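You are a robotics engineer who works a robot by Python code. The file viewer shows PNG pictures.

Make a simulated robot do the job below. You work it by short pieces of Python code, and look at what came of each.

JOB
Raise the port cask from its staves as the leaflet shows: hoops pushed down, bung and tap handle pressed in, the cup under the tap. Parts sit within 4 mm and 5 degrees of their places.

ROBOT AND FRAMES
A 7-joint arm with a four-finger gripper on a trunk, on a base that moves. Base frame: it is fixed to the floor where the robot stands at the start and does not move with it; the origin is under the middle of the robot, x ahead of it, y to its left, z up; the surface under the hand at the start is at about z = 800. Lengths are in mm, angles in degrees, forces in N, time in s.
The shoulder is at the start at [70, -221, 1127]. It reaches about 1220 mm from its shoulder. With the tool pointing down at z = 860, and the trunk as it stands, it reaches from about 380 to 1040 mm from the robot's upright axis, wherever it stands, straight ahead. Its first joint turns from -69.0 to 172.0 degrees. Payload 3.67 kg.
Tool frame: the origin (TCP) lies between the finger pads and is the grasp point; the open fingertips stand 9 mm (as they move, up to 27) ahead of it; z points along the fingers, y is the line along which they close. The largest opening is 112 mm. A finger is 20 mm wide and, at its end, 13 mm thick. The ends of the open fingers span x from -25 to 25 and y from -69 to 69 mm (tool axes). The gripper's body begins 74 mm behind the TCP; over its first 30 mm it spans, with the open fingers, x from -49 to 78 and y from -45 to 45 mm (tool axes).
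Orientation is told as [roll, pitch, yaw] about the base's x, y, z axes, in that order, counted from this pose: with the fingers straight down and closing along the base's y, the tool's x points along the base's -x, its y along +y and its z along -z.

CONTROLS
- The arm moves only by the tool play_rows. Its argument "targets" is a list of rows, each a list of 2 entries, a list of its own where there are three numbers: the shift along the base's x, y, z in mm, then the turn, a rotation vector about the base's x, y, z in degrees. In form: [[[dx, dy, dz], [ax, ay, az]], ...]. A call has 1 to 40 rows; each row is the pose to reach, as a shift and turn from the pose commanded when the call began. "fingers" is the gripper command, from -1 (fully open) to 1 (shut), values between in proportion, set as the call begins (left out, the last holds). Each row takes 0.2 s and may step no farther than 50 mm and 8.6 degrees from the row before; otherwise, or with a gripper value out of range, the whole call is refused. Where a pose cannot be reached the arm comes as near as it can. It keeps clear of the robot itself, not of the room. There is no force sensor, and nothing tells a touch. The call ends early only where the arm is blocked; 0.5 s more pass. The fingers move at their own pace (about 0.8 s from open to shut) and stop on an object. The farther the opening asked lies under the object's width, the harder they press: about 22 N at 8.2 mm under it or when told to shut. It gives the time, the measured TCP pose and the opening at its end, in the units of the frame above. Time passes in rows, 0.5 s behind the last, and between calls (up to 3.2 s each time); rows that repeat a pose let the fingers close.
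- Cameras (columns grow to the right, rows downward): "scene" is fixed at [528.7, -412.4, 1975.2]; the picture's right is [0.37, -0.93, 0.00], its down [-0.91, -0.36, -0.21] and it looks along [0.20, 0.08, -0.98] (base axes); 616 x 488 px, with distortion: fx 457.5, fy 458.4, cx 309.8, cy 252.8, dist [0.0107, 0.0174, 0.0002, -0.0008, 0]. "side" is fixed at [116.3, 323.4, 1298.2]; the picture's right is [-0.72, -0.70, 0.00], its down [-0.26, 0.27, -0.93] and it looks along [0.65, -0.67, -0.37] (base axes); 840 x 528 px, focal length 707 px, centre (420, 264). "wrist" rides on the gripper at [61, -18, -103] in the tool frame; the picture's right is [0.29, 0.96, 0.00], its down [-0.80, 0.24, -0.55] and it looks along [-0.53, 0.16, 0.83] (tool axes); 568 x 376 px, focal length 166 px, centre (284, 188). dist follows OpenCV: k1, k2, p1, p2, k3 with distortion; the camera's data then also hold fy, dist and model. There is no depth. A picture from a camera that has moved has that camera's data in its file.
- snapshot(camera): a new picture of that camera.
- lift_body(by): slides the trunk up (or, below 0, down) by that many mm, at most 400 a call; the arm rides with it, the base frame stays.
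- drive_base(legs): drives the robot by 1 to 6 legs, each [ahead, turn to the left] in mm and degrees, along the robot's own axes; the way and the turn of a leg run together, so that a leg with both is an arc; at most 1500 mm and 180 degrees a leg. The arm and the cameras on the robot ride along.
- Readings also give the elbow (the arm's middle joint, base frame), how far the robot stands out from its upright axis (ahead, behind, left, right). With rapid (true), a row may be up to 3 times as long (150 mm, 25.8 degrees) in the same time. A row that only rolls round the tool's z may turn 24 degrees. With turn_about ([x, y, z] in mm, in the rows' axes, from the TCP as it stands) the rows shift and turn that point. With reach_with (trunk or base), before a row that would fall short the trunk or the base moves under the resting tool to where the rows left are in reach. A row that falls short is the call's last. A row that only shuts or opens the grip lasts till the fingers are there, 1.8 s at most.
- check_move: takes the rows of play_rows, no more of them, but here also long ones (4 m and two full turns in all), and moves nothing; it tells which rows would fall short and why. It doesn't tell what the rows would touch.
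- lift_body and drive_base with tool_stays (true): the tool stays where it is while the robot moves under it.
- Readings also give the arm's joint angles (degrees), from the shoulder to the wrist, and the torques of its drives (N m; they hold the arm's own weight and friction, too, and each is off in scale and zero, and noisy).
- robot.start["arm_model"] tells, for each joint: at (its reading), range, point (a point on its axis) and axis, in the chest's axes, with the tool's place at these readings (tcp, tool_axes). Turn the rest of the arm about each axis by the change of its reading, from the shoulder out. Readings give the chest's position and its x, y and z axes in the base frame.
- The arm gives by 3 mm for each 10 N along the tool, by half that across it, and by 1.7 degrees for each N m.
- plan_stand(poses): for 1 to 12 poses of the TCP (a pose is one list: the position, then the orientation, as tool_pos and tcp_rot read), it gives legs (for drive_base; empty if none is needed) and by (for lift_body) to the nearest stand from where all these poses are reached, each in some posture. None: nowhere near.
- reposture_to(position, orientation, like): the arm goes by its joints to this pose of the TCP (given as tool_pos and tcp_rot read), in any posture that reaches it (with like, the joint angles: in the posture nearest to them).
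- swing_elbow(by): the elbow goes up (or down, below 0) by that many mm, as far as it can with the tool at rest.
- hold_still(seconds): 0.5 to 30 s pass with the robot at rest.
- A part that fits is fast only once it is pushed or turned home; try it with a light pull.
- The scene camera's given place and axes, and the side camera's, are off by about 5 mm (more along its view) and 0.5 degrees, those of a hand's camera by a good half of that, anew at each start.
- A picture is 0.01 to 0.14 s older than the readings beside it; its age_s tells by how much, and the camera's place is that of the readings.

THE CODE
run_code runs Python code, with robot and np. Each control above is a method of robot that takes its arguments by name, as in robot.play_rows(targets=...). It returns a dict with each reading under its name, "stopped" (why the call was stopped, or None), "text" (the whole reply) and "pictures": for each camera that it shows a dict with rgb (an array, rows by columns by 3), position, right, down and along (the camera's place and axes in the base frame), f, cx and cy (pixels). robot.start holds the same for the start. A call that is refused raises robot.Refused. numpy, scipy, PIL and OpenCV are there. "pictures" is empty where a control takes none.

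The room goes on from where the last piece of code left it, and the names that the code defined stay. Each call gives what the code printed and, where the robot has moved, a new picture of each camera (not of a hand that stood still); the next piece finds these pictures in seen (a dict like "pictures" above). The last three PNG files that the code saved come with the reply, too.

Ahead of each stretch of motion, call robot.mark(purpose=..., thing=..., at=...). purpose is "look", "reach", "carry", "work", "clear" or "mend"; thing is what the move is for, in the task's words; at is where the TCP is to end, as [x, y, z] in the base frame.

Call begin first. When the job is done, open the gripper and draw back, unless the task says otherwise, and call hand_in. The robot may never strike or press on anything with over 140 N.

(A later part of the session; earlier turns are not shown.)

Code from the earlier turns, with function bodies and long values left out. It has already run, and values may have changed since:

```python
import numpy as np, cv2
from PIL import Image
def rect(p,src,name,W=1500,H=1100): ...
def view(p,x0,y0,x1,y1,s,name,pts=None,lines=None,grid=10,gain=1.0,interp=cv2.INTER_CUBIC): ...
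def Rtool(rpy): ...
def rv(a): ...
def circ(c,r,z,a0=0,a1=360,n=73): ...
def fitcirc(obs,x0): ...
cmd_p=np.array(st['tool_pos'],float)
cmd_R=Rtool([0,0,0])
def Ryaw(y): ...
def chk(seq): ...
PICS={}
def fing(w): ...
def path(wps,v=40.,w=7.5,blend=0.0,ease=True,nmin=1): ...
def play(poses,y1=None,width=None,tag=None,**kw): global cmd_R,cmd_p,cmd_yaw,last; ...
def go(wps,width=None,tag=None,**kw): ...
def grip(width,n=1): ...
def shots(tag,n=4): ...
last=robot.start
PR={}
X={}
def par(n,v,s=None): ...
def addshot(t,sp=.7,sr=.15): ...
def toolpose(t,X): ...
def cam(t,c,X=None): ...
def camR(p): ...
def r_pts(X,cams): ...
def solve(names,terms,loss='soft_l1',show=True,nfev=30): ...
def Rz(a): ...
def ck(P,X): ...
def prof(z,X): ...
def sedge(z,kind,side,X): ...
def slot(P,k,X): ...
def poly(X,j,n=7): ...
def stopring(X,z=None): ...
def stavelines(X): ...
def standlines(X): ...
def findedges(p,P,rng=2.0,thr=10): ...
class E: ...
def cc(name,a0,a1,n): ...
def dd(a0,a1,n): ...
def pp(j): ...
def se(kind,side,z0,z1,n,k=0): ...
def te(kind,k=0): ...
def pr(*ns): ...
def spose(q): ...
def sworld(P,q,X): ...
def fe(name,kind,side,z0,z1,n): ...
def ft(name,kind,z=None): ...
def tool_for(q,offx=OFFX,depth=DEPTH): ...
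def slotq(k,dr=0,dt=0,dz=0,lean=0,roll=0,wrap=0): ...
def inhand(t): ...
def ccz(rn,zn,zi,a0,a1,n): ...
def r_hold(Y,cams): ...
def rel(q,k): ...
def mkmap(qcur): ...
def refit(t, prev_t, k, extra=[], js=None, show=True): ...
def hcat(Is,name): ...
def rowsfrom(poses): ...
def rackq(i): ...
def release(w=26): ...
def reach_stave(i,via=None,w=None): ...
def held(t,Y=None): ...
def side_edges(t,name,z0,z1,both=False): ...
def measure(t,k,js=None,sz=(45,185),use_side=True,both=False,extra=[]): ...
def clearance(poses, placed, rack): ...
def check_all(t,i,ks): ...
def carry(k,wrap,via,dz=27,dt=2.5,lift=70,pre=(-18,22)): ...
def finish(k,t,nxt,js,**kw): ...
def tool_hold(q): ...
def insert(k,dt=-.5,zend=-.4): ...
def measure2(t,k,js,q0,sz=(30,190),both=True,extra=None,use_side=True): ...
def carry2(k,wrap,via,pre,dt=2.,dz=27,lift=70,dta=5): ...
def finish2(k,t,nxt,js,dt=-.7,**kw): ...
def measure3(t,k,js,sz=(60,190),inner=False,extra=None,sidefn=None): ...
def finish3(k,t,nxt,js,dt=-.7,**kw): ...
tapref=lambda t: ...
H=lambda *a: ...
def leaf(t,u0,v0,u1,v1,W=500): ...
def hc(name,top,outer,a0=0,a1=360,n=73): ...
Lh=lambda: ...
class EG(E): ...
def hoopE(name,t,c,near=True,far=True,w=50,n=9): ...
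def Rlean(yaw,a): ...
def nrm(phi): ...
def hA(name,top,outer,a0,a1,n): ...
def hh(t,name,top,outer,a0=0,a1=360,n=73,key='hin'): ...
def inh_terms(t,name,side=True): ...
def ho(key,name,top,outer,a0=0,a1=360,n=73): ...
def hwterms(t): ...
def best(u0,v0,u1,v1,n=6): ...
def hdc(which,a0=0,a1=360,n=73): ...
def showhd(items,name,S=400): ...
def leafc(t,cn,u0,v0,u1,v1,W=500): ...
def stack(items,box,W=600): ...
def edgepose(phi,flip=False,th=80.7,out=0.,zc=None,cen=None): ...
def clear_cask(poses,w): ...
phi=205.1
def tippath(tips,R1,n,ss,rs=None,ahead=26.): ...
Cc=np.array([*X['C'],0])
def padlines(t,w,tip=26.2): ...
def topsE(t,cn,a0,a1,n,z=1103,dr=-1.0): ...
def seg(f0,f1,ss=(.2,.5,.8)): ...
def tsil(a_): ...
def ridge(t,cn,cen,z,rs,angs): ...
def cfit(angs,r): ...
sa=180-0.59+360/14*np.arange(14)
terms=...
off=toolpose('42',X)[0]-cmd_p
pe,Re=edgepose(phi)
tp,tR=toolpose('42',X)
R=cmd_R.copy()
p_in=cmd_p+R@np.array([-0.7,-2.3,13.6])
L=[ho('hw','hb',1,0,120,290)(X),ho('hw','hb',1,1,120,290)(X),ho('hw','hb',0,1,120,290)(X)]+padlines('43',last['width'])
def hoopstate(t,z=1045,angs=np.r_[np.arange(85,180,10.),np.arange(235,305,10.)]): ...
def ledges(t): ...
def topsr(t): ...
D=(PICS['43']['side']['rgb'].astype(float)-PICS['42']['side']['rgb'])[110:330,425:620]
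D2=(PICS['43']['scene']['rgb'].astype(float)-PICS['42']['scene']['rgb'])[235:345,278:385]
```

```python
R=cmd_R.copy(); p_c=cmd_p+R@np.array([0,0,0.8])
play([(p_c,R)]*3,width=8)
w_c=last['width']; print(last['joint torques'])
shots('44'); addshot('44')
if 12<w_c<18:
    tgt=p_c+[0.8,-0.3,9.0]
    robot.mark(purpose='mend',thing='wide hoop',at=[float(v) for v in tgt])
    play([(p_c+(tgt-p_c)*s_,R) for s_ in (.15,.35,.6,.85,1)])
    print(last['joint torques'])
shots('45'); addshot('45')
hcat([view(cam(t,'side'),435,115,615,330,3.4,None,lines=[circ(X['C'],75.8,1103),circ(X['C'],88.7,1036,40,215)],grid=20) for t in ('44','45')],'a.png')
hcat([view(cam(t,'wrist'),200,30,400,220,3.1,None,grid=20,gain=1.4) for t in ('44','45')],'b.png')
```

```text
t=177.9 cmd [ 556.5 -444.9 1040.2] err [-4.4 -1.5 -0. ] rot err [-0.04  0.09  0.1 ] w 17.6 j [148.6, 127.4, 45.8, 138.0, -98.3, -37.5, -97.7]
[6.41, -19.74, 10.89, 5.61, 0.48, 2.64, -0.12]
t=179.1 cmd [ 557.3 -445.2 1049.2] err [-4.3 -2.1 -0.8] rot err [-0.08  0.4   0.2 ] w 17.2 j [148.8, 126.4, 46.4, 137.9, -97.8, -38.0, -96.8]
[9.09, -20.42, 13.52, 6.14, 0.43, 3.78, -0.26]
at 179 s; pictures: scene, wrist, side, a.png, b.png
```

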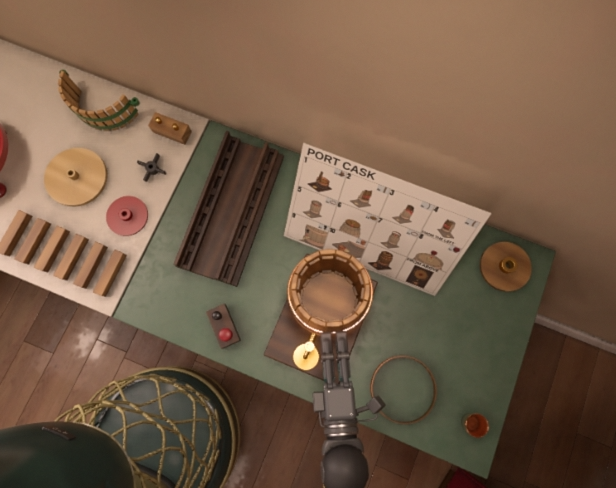

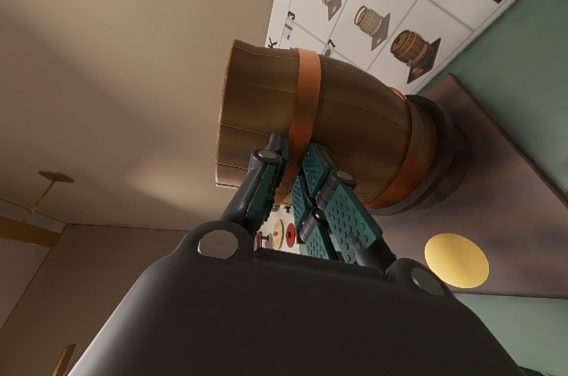

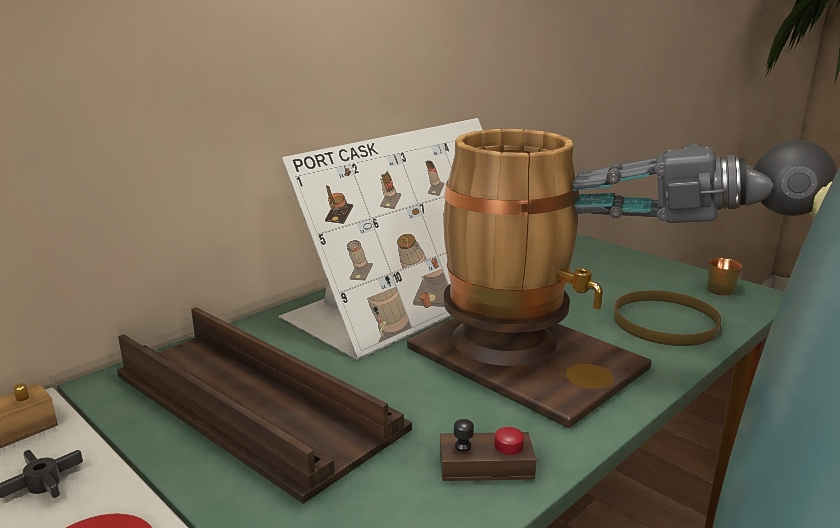

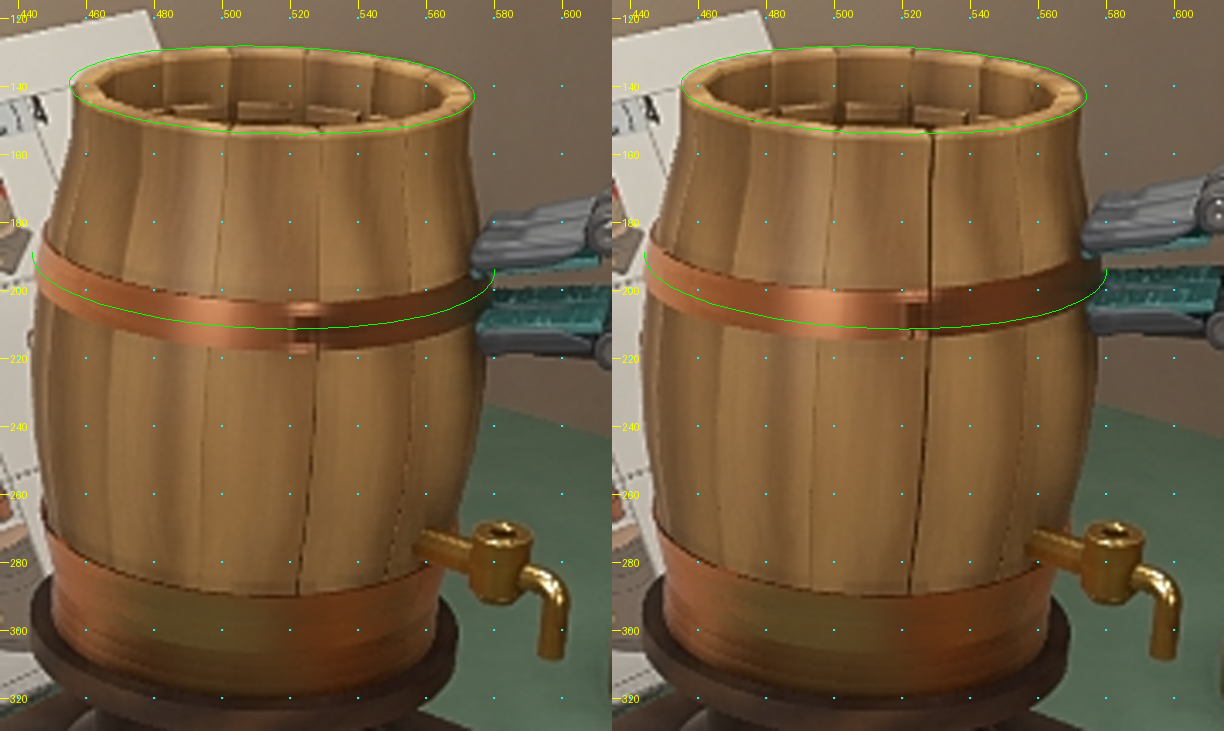

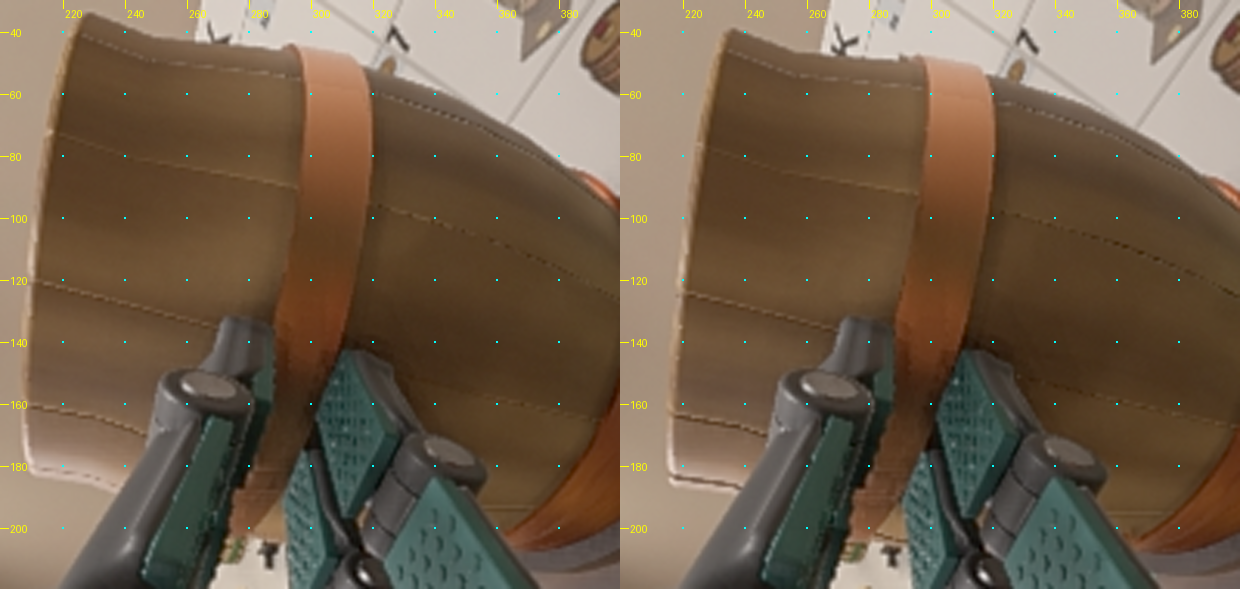

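```python
def fit_hw(t,wr=True,show=True,guess=None):
    s_,_=hoopstate(t,z=X['hw'][2]+16)
    cen=X['C']+s_[:2]
    if guess is not None: X['hw'][2:]=guess
    X['hw'][:2]=cen; PR['hw']=(np.array([*cen,1033,0,0]),np.array([.3,.3,20,5,5.]))
    terms=[E(t,'side',ho('hw','hb',1,0,55,175,20),0.4,5),E(t,'side',ho('hw','hb',0,1,50,180,20),0.4,5)]
    if wr: terms+=[E(t,'wrist',ho('hw','hb',1,1,222,272,12),0.4,4),E(t,'wrist',ho('hw','hb',0,1,215,272,14),0.4,4),E(t,'wrist',dd(0,330,12),0.4,6)]
    for rng in (3,2,1.5):
        for t_ in terms: t_.find(rng)
        solve(['hw']+(['T'+t] if wr else []),terms,show=False)
    print(t,'hw',X['hw'].round(2),'z at 25,70,..',ho('hw','hb',0,0,25,340,8)(X)[:,2].round(1))
    return view(cam(t,'side'),435,115,615,250,3.4,None,lines=[ho('hw','hb',1,0,40,215)(X),ho('hw','hb',0,1,40,215)(X)],grid=20)
I1=fit_hw('44'); I2=fit_hw('45',guess=[1033.5,-1.2,1.5]); hcat([I1,I2],'a.png')
print(topsr('45'))
view(cam('45','scene'),280,240,390,350,8,'c.png',lines=[circ(X['C'],75.8,1103),circ(X['C'],65.3,1103)],grid=10)
```

```text
44 hw [ 653.46 -400.63 1028.42   -0.09   -0.09] z at 25,70,.. [1028.5 1028.3 1028.2 1028.2 1028.4 1028.5 1028.6 1028.6]
45 hw [ 654.92 -398.94 1032.2    -1.25    1.73] z at 25,70,.. [1029.  1029.5 1031.6 1034.  1035.4 1034.9 1032.8 1030.4]
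[71.1 69.6 69.3 68.2 76.4 68.5 67.9 68.5 70.4 71.7 73.  73.4 73.2 72.3]
at 179 s; pictures: a.png, c.png
```

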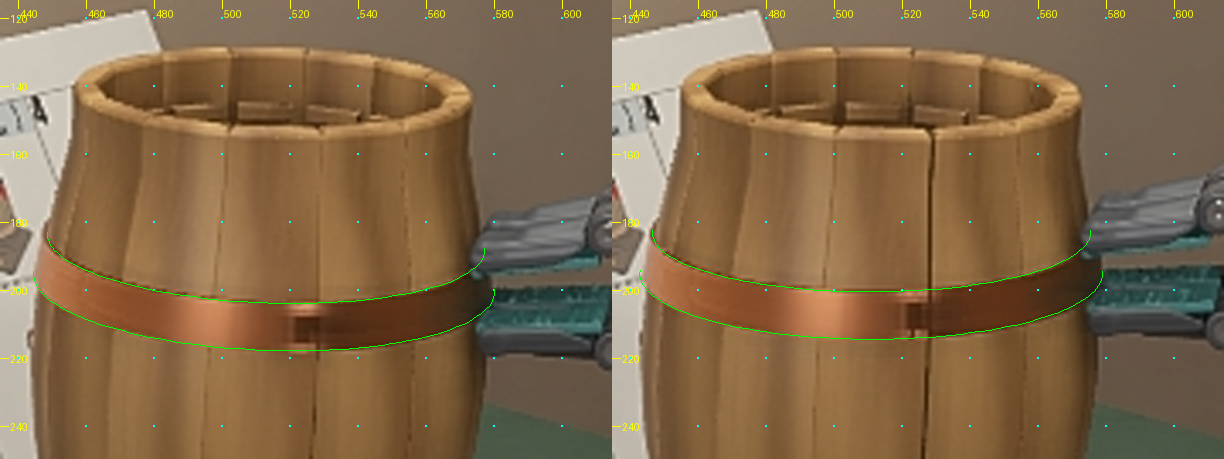

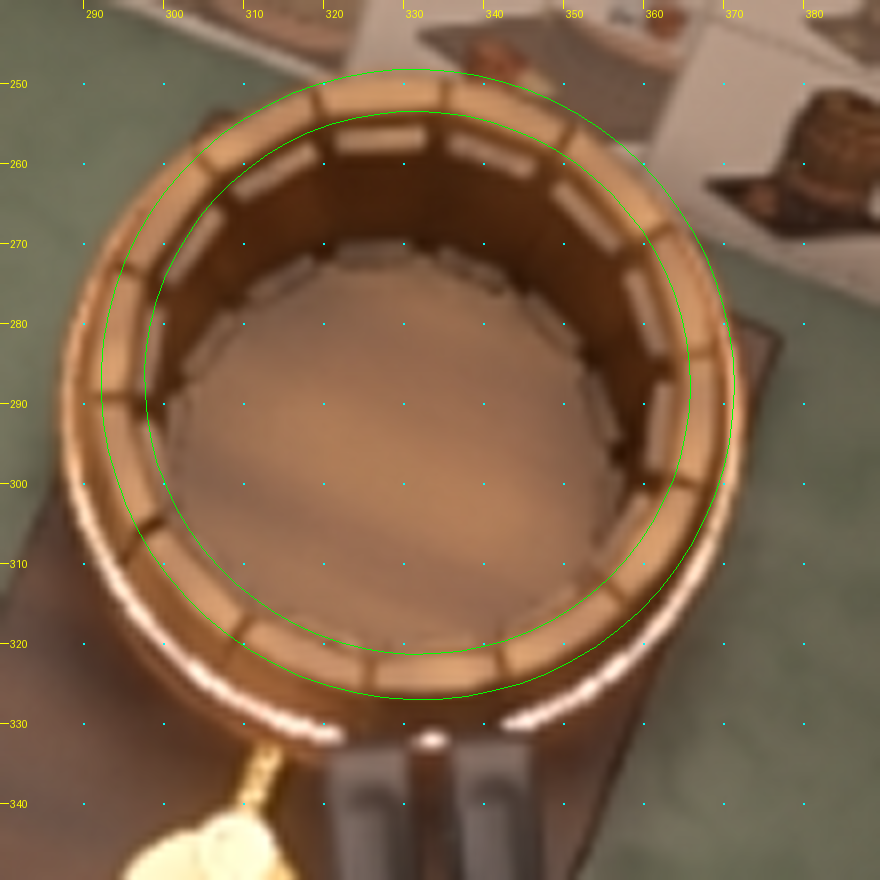

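```python
def tipmove(d,dth=0.,roll=0.,n=4,ahead=25.4,width=None):
    t0=cmd_p+cmd_R[:,2]*ahead; Ra=cmd_R.copy(); o=[]
    for i in range(1,n+1):
        s_=i/n; s_=s_*s_*(3-2*s_)*.5+s_*.5
        R=Ra@rv([dth*s_,0,roll*s_]); o.append((t0+np.array(d)*s_-R[:,2]*ahead,R))
    return play(o,width=width)
print((cmd_R@rv([3,0,0]))[:,2],cmd_R[:,2])
robot.mark(purpose='mend',thing='wide hoop',at=[float(v) for v in cmd_p+[-0.8,-2,0.5]])
tipmove([-0.9,-2.0,1.8],dth=3.0,n=5); print(last['joint torques'])
shots('46'); addshot('46')
I1=fit_hw('46',guess=[1035,-0.6,0.8]); print(topsr('46'))
hcat([I1,view(cam('46','scene'),280,240,390,350,5,None,lines=[circ(X['C'],75.8,1103),circ(X['C'],65.3,1103)],grid=10)],'a.png')
view(cam('46','wrist'),240,100,350,220,7,'b.png',grid=20,gain=1.5)
```

```text
[ 0.9   0.42 -0.11] [ 0.89  0.42 -0.16]
t=180.4 cmd [ 556.3 -447.3 1049.7] err [-2.  -1.  -0.6] rot err [-0.08  0.18  0.  ] w 17.2 j [149.1, 127.9, 45.5, 137.7, -97.1, -35.2, -99.3]
[7.7, -20.04, 14.28, 4.43, -0.03, 3.22, -0.09]
46 hw [ 655.24 -399.68 1032.85   -1.8     2.57] z at 25,70,.. [1028.2 1029.  1032.  1035.6 1037.5 1036.7 1033.7 1030.1]
[71.1 68.1 69.9 69.3  nan 69.4 68.6 68.5 69.7 70.7 71.8 72.5 72.6 71.8]
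at 180 s; pictures: scene, wrist, side, a.png, b.png
```

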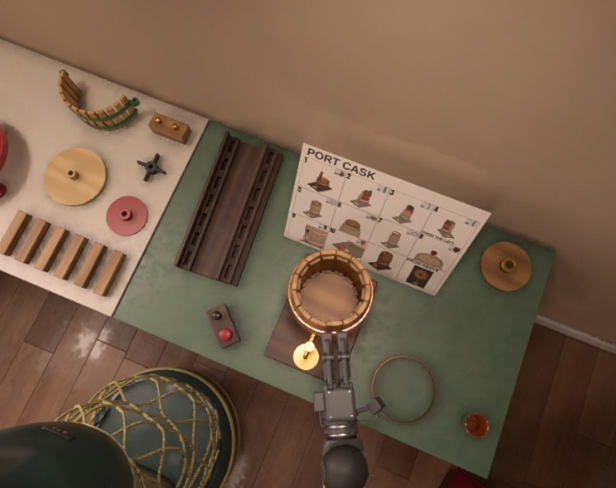

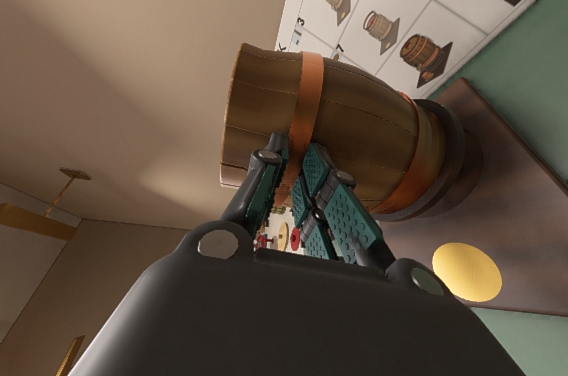

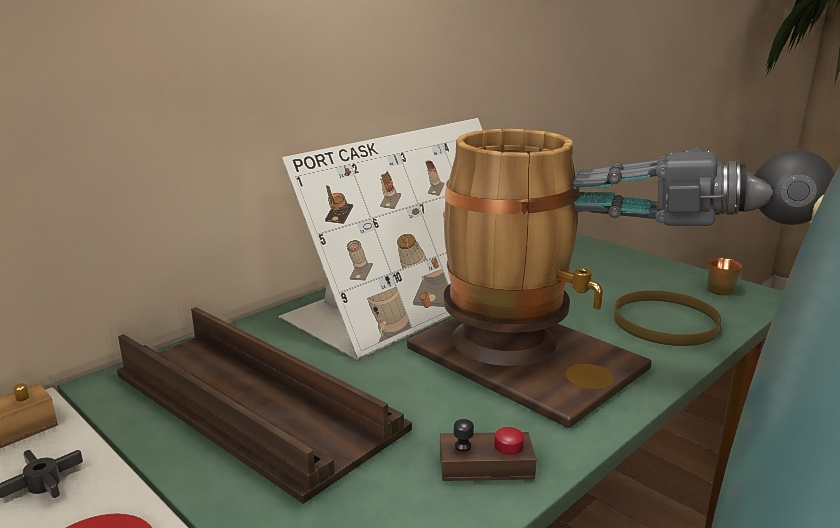

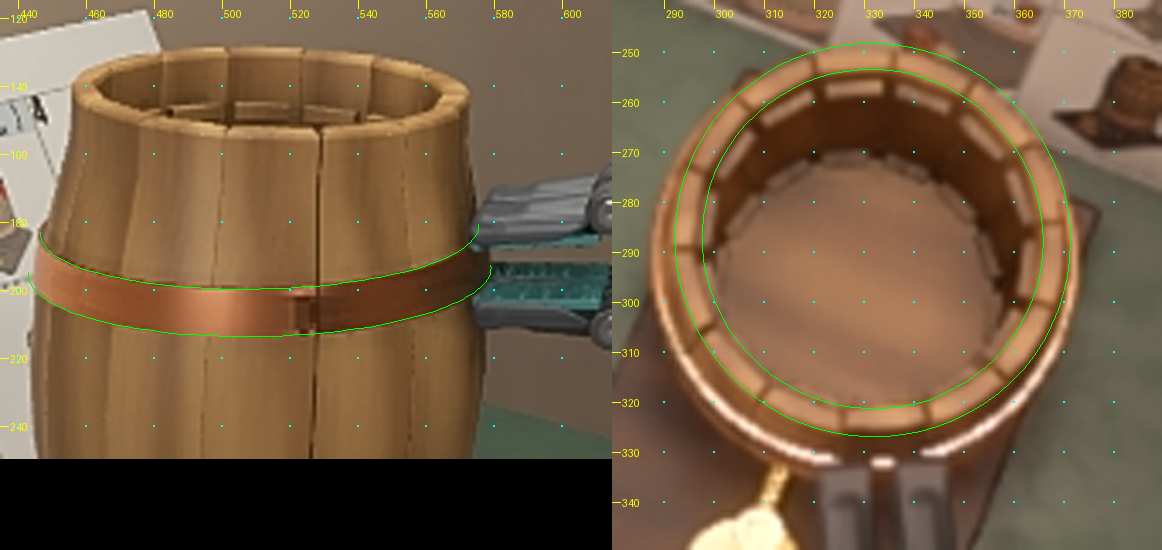

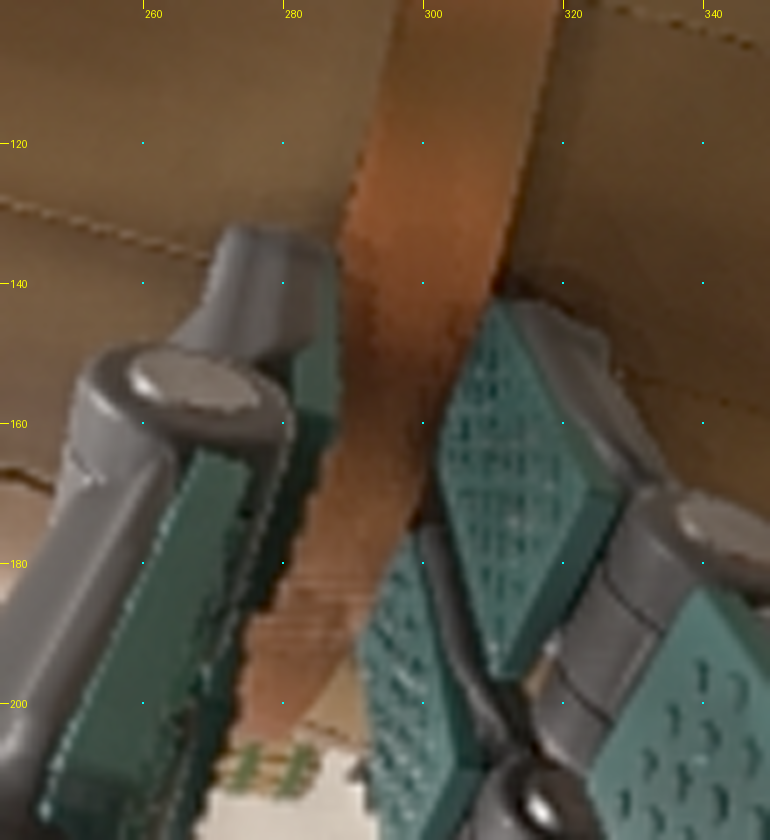

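```python
d=1.6*nrm(phi)+[0,-0.5,6.0]
robot.mark(purpose='mend',thing='wide hoop',at=[float(v) for v in cmd_p+d])
tipmove(d,dth=0.0,n=4,width=0); print(last['joint torques'])
shots('47'); addshot('47')
I1=fit_hw('47',guess=[1036,-2.5,4]); print(topsr('47'))
hcat([I1,view(cam('47','scene'),280,240,390,350,5,None,lines=[circ(X['C'],75.8,1103),circ(X['C'],65.3,1103)],grid=10)],'a.png')
hcat([view(cam('47','wrist'),240,100,350,220,6,None,grid=20,gain=1.5),view(cam('47','side'),555,155,615,225,10,None,grid=10,gain=1.3)],'b.png')
```

```text
t=181.3 cmd [ 554.8 -448.5 1055.7] err [-2.4 -1.2 -0.3] rot err [-0.22  0.01  0.2 ] w 17.2 j [149.6, 127.8, 46.2, 137.8, -96.6, -36.1, -99.0]
[7.72, -18.35, 14.23, 4.24, -0.07, 3.11, -0.09]
Traceback (most recent call last):
  File "code100", line 5, in <module>
    I1=fit_hw('47',guess=[1036,-2.5,4]); print(topsr('47'))
  File "code98", line 10, in fit_hw
    solve(['hw']+(['T'+t] if wr else []),terms,show=False)
    ~~~~~^^^^^^^^^^^^^^^^^^^^^^^^^^^^^^^^^^^^^^^^^^^^^^^^^
  File "code12", line 80, in solve
    s=least_squares(res,np.concatenate([X[n] for n in names]),max_nfev=nfev,x_scale='jac')
ValueError: Initial guess is outside of provided bounds
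at 181 s; pictures: scene, wrist, side
```

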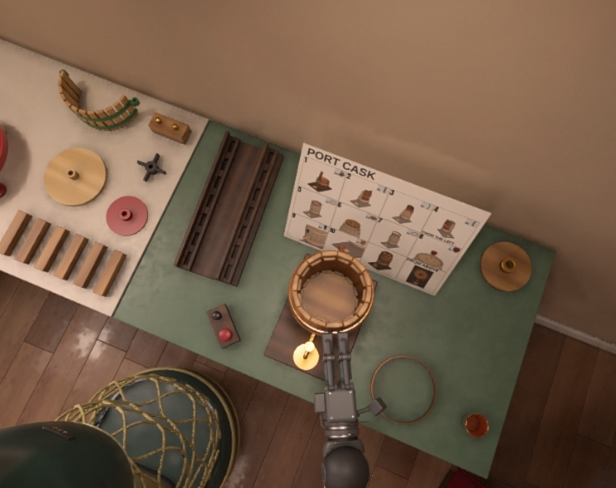

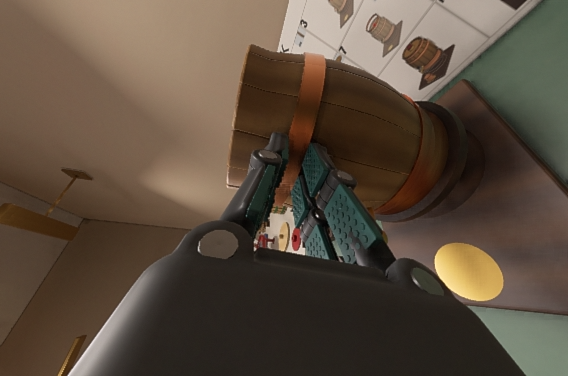

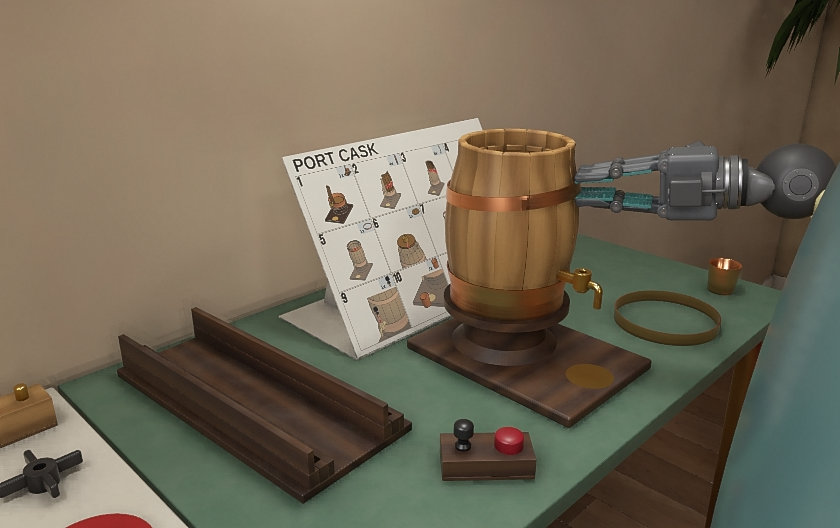

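```python
def fit_hw(t,wr=True,guess=None,cen=None):
    if guess is not None: X['hw'][2:]=guess
    X['hw'][:2]=X['C'] if cen is None else cen
    PR['hw']=(np.array([*X['hw'][:2],1033,0,0]),np.array([1.5,1.5,20,5,5.]))
    terms=[E(t,'side',ho('hw','hb',1,0,55,175,20),0.4,5),E(t,'side',ho('hw','hb',0,1,50,180,20),0.4,5),
           EG(t,'scene',ho('hw','hb',0,1,85,150,10)),EG(t,'scene',ho('hw','hb',0,1,250,290,6))]
    if wr: terms+=[E(t,'wrist',ho('hw','hb',1,1,222,272,12),0.4,4),E(t,'wrist',ho('hw','hb',0,1,215,272,14),0.4,4),E(t,'wrist',dd(0,330,12),0.4,6)]
    for rng in (3,2,1.5):
        for t_ in terms: t_.find(rng)
        solve(['hw']+(['T'+t] if wr else []),terms,show=False)
    print(t,'hw',X['hw'].round(2),'z at 25,70,..',ho('hw','hb',0,0,25,340,8)(X)[:,2].round(1))
    return view(cam(t,'side'),435,115,615,250,3.4,None,lines=[ho('hw','hb',1,0,40,215)(X),ho('hw','hb',0,1,40,215)(X)],grid=20)
I1=fit_hw('47',guess=[1036,-2.5,4]); print(topsr('47'))
hcat([I1,view(cam('47','scene'),280,240,390,350,5,None,lines=[circ(X['C'],75.8,1103),circ(X['C'],65.3,1103)],grid=10)],'a.png')
hcat([view(cam('47','wrist'),240,100,350,220,6,None,grid=20,gain=1.5),view(cam('47','side'),555,155,615,225,10,None,grid=10,gain=1.3)],'b.png')
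```

```text
47 hw [ 654.79 -401.24 1035.65   -3.06    4.63] z at 25,70,.. [1027.4 1028.9 1034.4 1040.6 1043.9 1042.4 1036.9 1030.7]
[71.1 71.2 72.6 71.9 71.2 70.5 68.4 66.3 66.9 67.3 68.9 71.2 72.2 72.5]
at 181 s; pictures: a.png, b.png
```

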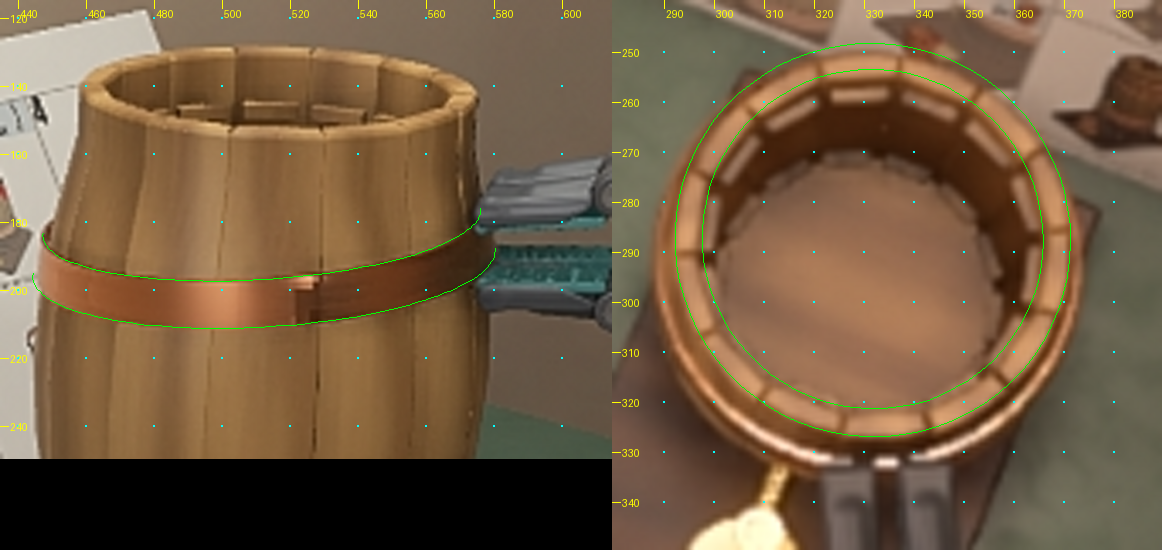

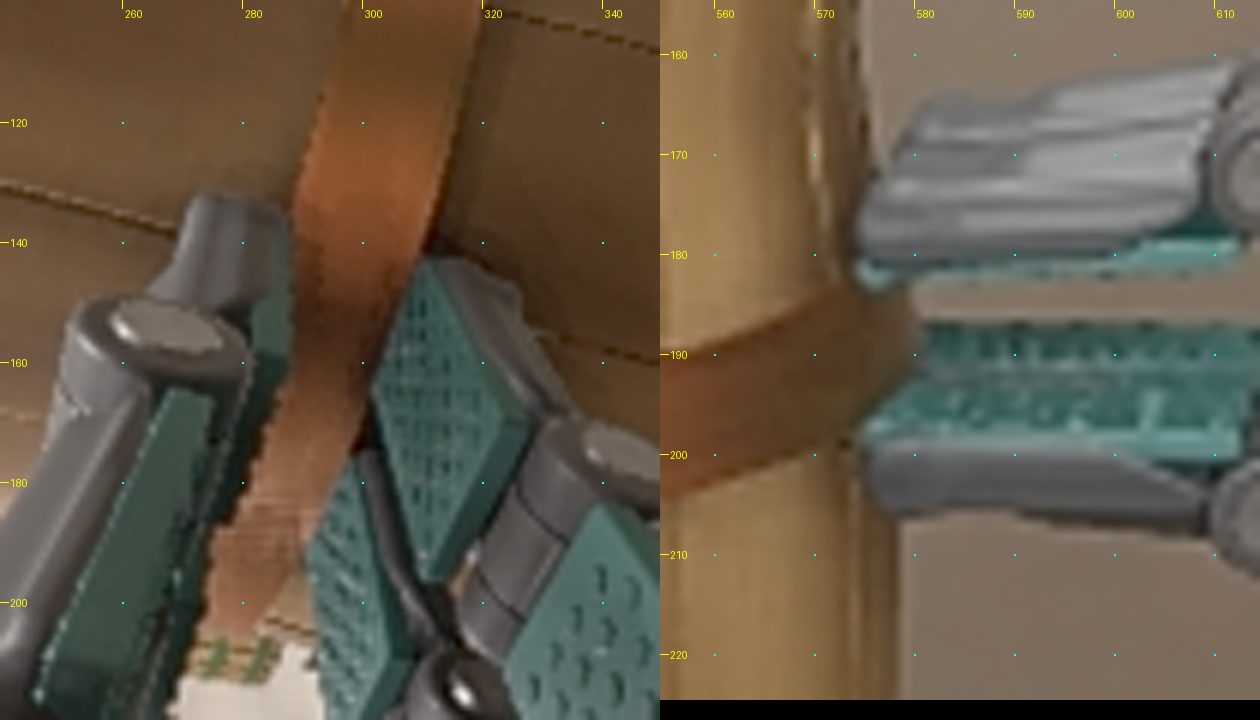

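```python
d=np.array([0,0,-5.0])
robot.mark(purpose='mend',thing='wide hoop',at=[float(v) for v in cmd_p+d])
tipmove(d,n=2)
shots('48'); addshot('48')
I1=fit_hw('48',guess=[1034,-2,3]); print(topsr('48'))
R=cmd_R.copy()
play([(cmd_p-R[:,2]*z_,R) for z_ in (0.5,2,6)],width=38)
shots('49'); addshot('49')
I2=fit_hw('49',guess=[1030,-1,1]); print(topsr('49'))
hcat([I1,I2],'a.png')
```

```text
t=182.0 cmd [ 554.8 -448.5 1050.7] err [-2.8 -0.5  1.6] rot err [ 0.25 -0.54  0.  ] w 17.2 j [149.4, 128.4, 45.6, 137.7, -96.5, -35.1, -99.9]
48 hw [ 654.32 -401.16 1033.32   -2.52    3.79] z at 25,70,.. [1026.6 1027.8 1032.3 1037.4 1040.1 1038.8 1034.3 1029.3]
[71.  70.7 72.  71.2 70.3 69.9 68.  66.3 67.  67.5 68.9 71.1 72.1 72.2]
t=183.3 cmd [ 549.4 -451.  1051.4] err [-2.5 -0.6 -0.1] rot err [-0.08  0.18  0.  ] w 37.9 j [148.6, 128.7, 46.8, 138.0, -95.7, -35.9, -100.3]
49 hw [ 656.14 -400.65 1030.54   -1.21    3.38] z at 25,70,.. [1025.2 1027.1 1031.  1034.7 1035.9 1034.  1030.  1026.4]
[71.1 70.2 70.9 70.3 70.1 70.  68.8 67.6 68.2 68.5 69.4 70.7 71.2 71. ]
at 183 s; pictures: scene, wrist, side, a.png
```

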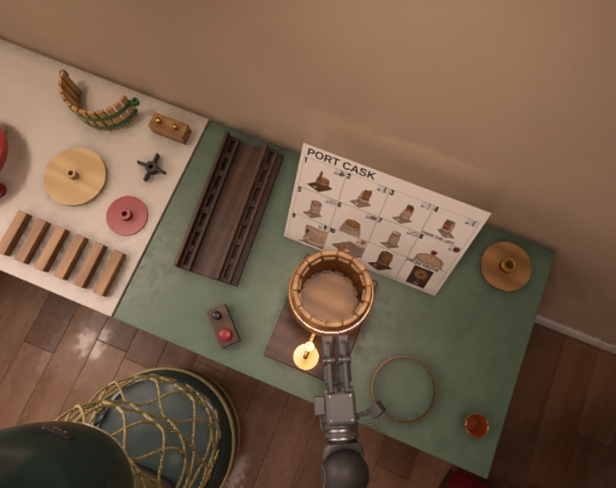

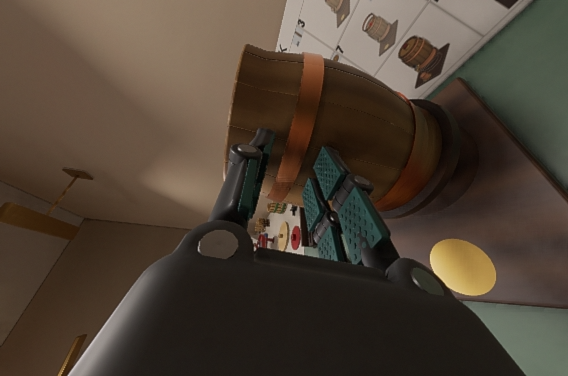

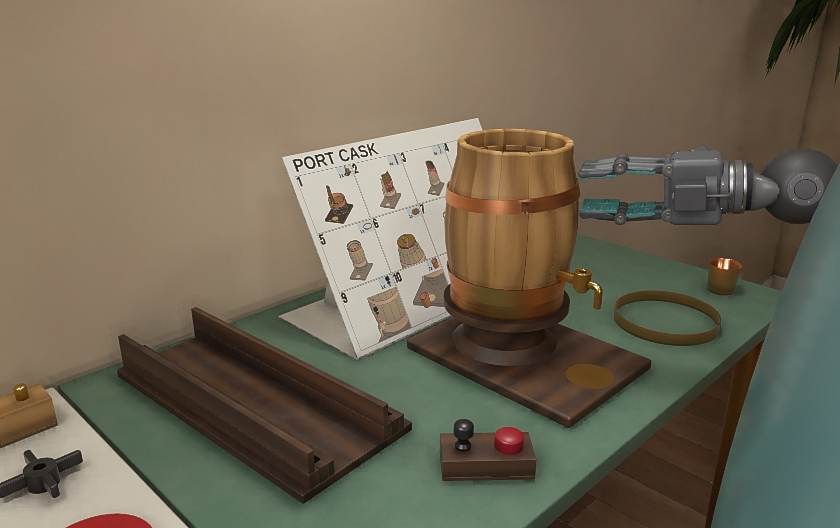

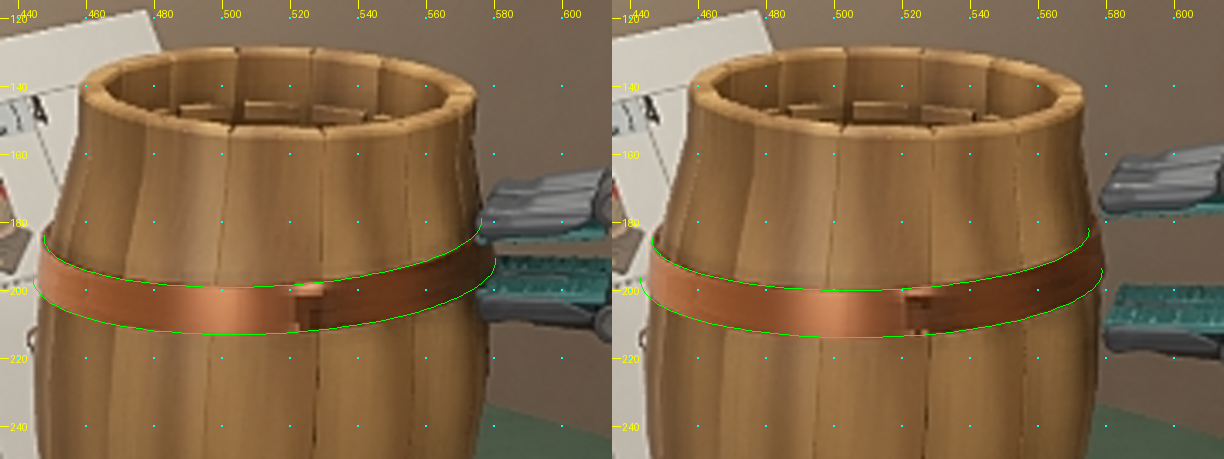

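```python
angs_=np.r_[np.arange(120,185,8.),np.arange(228,270,8.)]
r_=ridge('49','scene',X['C'],1051,np.arange(80,92,.2),angs_); print(np.c_[angs_,r_].T.round(1))
Rs=Rlean(89.4,8.0); ns=nrm(179.4)
def sand(zb,press=0.,w=38.):
    # pad face on hoop's outer face; zb = hoop's lower edge at the tap stave
    rin=prof(np.array([zb+8.])-X['zf'][0],X)[0]+X['stv'][1]
    q=Cc+ns*(rin+2.5+0.1-press)+[0,0,zb+8]
    return q-Rs[:,1]*w/2-Rs[:,2]*9+[1.4,0.5,0]
ps=sand(1035,-4); print(ps,sand(1035),sand(1047))
top_=ps-Rs[:,2]*100
tips=[Cc+112*nrm(203)+[0,0,1056],Cc+112*nrm(192)+[0,0,1112],Cc+80*nrm(182)+[0,0,1136],top_+Rs[:,2]*26]
poses=tippath(tips,Rs,15,[0.15,0.5,0.82,1],([0,0.07,0.93,1],[0,0.02,1,1]))
poses+=[(ps-Rs[:,2]*z_,Rs) for z_ in (88,66,42,20,6,0)]
print(clear_cask(poses,38)); print(robot.check_move(targets=rowsfrom(poses))['text'])
rr=np.array([np.r_[r[0],r[1]] for r in rowsfrom(poses)]); d=np.diff(np.vstack([np.zeros(6),rr]),axis=0); print(np.linalg.norm(d[:,:3],axis=1).round(0),np.linalg.norm(d[:,3:],axis=1).round(1))
print(np.array([p+R[:,2]*26 for p,R in poses]).round(0))
```

```text
[[120.  128.  136.  144.  152.  160.  168.  176.  184.  228.  236.  244.  252.  260.  268. ]
 [ 84.6  84.5  84.6  84.3  84.2  84.1  83.9  83.8  83.9  83.8  83.8  83.9  83.9  83.8  83.9]]
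[ 584.62 -399.63 1049.27] [ 588.62 -399.67 1049.27] [ 590.9  -399.7  1061.27]
[19. 27. 26. 23. 21. 24. 28. 30. 30. 31. 33. 33. 30. 23. 15.  3.  0.  0.  0.  0.  0.]
every row is in reach
[13. 11. 10. 14. 16. 16. 14. 11. 12. 13. 13. 12. 11. 12. 11. 12. 22. 24. 22. 14.  6.] [1.8 6.9 7.2 7.2 7.2 7.2 7.2 7.2 7.2 7.2 7.2 7.2 7.2 6.8 0.  0.  0.  0.  0.  0.  0. ]
[[ 561. -443. 1051.]
 [ 552. -445. 1055.]
 [ 550. -444. 1061.]
 [ 548. -441. 1072.]
 [ 546. -436. 1084.]
 [ 545. -431. 1097.]
 [ 545. -426. 1108.]
 [ 545. -422. 1115.]
 [ 550. -417. 1122.]
 [ 556. -412. 1129.]
 [ 564. -408. 1133.]
 [ 572. -404. 1136.]
 [ 579. -402. 1135.]
 [ 587. -401. 1130.]
 [ 595. -400. 1123.]
 [ 593. -400. 1111.]
 [ 590. -400. 1089.]
 [ 587. -400. 1065.]
 [ 584. -400. 1043.]
 [ 582. -400. 1029.]
 [ 581. -400. 1024.]]
at 183 s; pictures: scene, wrist, side
```

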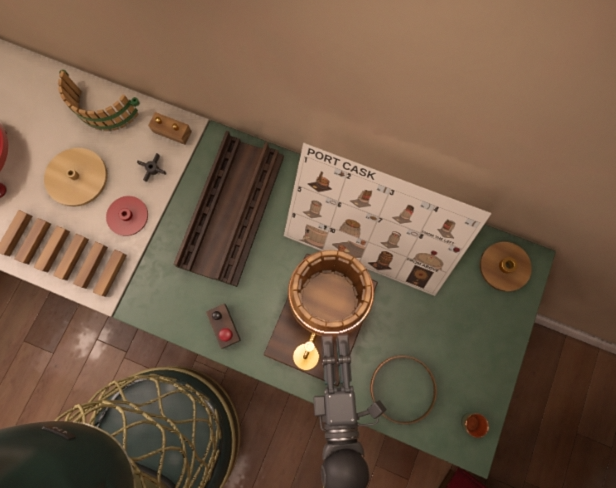

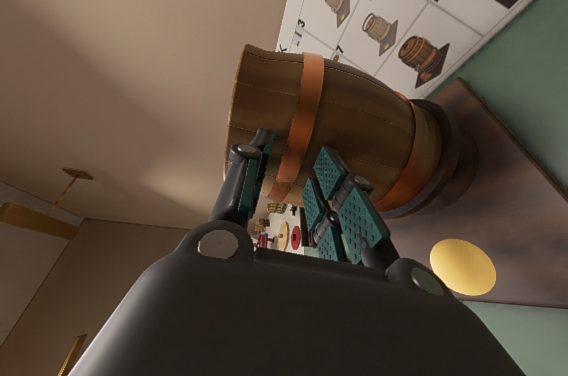

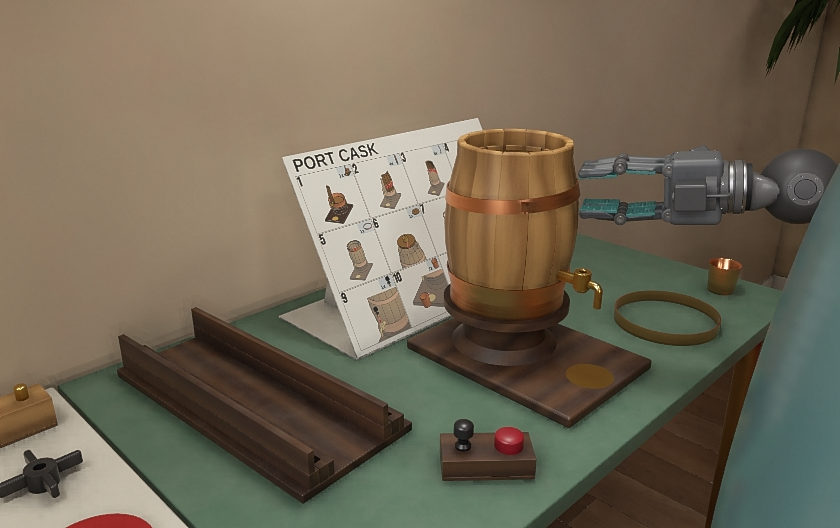

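```python
robot.mark(purpose='mend',thing='wide hoop',at=[float(v) for v in ps])
play(poses,89.4)
shots('50'); addshot('50'); print(last['joint torques'],last['elbow'])
L=padlines('50',last['width'],26.6)
I1=fit_hw('50',wr=False); print(topsr('50'))
view(cam('50','side'),520,100,630,230,8,'a.png',lines=L,grid=10,gain=1.2)
```

```text
t=188.0 cmd [ 584.6 -399.6 1049.3] err [-3.  -1.8  0.6] rot err [-0.   0.  -0.1] w 37.9 j [133.9, 69.6, 55.2, 116.6, -68.8, -96.0, -46.5]
[29.48, -14.62, 17.43, -5.8, -0.09, -0.07, -0.1] [235.0, -695.5, 1257.7]
50 hw [ 655.11 -400.95 1030.53   -1.38    3.87] z at 25,70,.. [1024.4 1026.6 1031.1 1035.3 1036.7 1034.5 1030.  1025.8]
[70.6  nan 69.  68.4 70.1 70.1 68.8 67.7 68.2 68.5 69.4 70.7 72.2 69.5]
at 188 s; pictures: scene, wrist, side, a.png
```

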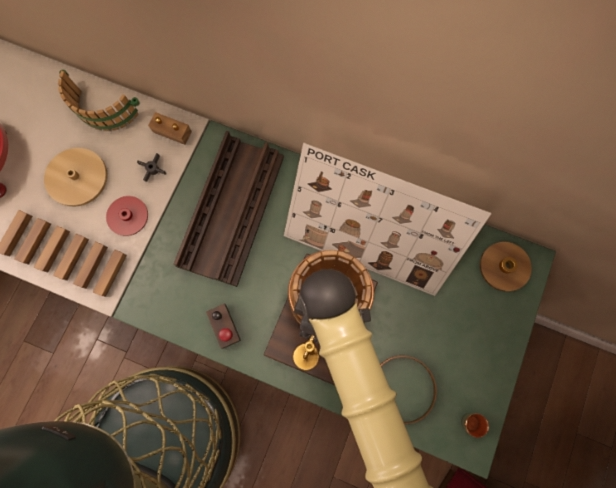

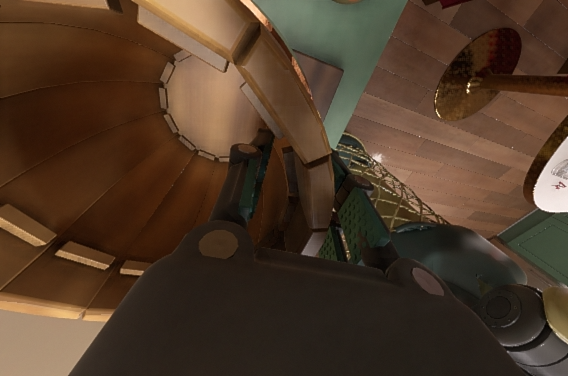

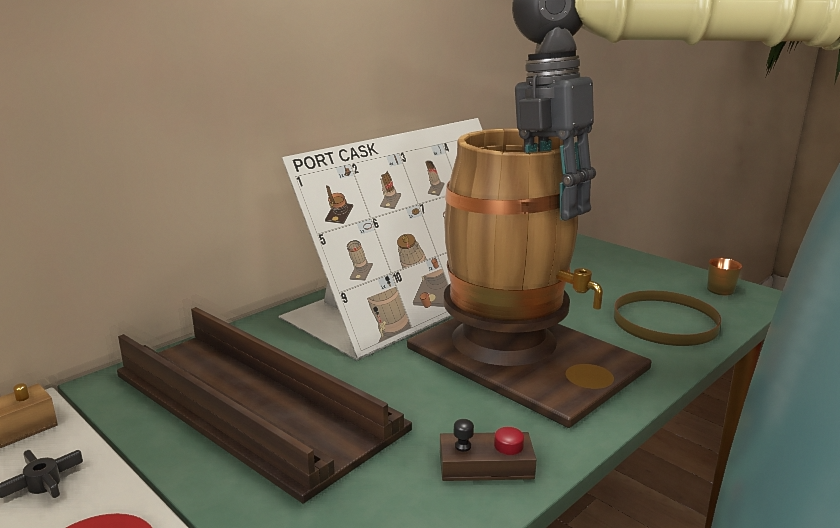

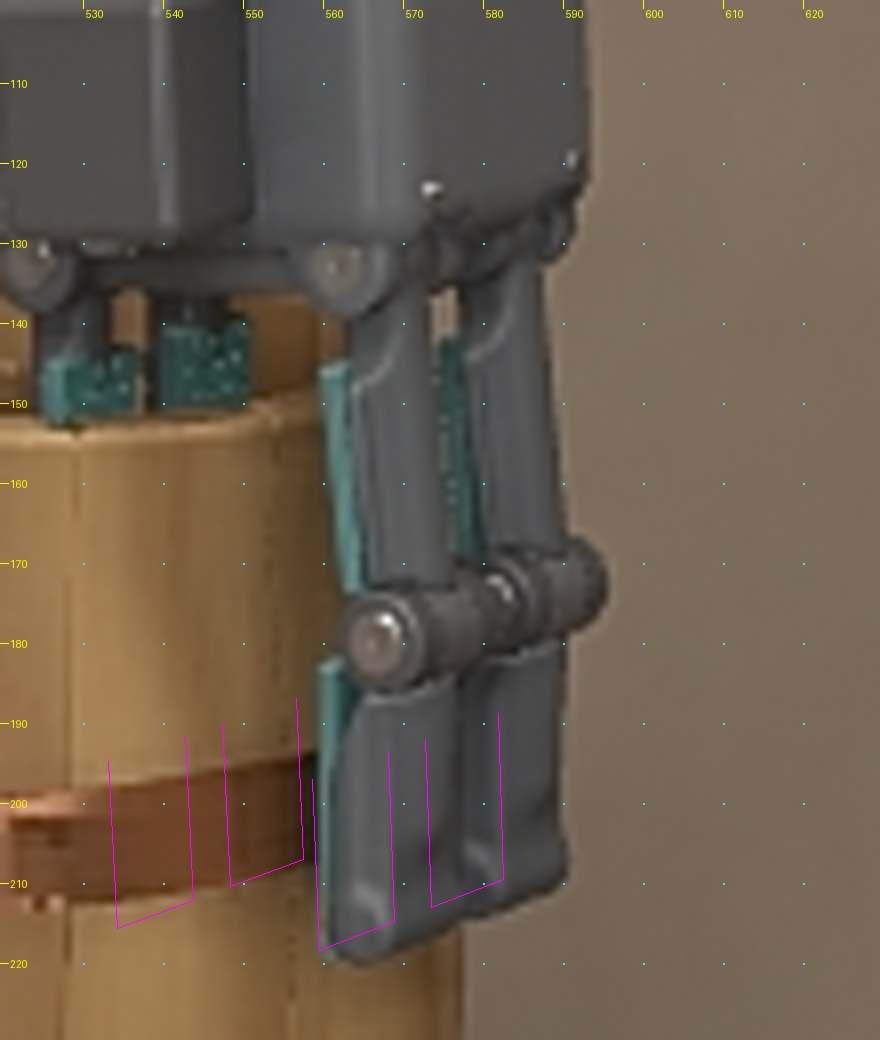

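```python
def tipmove(d,dth=0.,roll=0.,n=4,ahead=25.4,width=None):
    t0=cmd_p+cmd_R[:,2]*ahead; Ra=cmd_R.copy(); o=[]
    for i in range(1,n+1):
        s_=i/n; s_=s_*s_*(3-2*s_)*.5+s_*.5
        R=Ra@rv([dth*s_,0,roll*s_]); o.append((t0+np.array(d)*s_-R[:,2]*ahead,R))
    return play(o,width=width)
d=-ns*8.5+[0,0.3,0.5]
robot.mark(purpose='mend',thing='wide hoop',at=[float(v) for v in cmd_p+d])
tipmove(d,dth=1.0,n=3,ahead=14); print(last['joint torques'],last['tcp_rot'])
shots('51'); addshot('51')
def fit_hs(t,guess=None):
    if guess is not None: X['hw'][2:]=guess
    X['hw'][:2]=X['C']+[.8,0]
    PR['hw']=(np.array([*X['hw'][:2],1033,0,0]),np.array([1.,1.,20,5,5.]))
    terms=[E(t,'side',ho('hw','hb',1,0,48,158,24),0.4,5),E(t,'side',ho('hw','hb',0,1,46,158,24),0.4,5),
           EG(t,'scene',ho('hw','hb',0,1,85,135,10)),EG(t,'scene',ho('hw','hb',0,1,280,300,4))]
    for rng in (4,2,1.5):
        for t_ in terms: t_.find(rng)
        solve(['hw'],terms,show=False)
    print(t,'hw',X['hw'].round(2),'z at 0,45,..',ho('hw','hb',0,0,0,315,8)(X)[:,2].round(1))
    return view(cam(t,'side'),435,115,615,330,3.4,None,lines=[ho('hw','hb',1,0,40,165)(X),ho('hw','hb',0,1,40,165)(X)],grid=20)
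def dimg(t0,t1,cn,x0,y0,x1,y1,s):
    D=(PICS[t1][cn]['rgb'].astype(float)-PICS[t0][cn]['rgb'])[y0:y1,x0:x1]
    return Image.fromarray((128+3*D).clip(0,255).astype(np.uint8)).resize((int((x1-x0)*s),int((y1-y0)*s)))
hcat([fit_hs('51'),dimg('50','51','side',400,110,660,430,2.3)],'a.png'); print(topsr('51'))
```

```text
t=188.9 cmd [ 592.9 -399.4 1049.8] err [-4.8 -1.9 -0. ] rot err [-0.2  0.4 -0.2] w 40.4 j [133.8, 69.0, 55.1, 116.0, -69.1, -95.3, -46.7]
[30.23, -15.02, 18.53, -9.51, -1.64, 2.41, -0.11] [7.4, 0.2, 89.2]
51 hw [ 657.03 -400.35 1034.19    0.28    1.51] z at 0,45,.. [1031.9 1032.9 1034.6 1036.1 1036.5 1035.5 1033.8 1032.3]
[65.9 72.9 66.1  nan 71.5  nan 73.7 73.3 74.4 73.5 72.5 71.7 72.3 68.5]
at 189 s; pictures: scene, wrist, side, a.png
```

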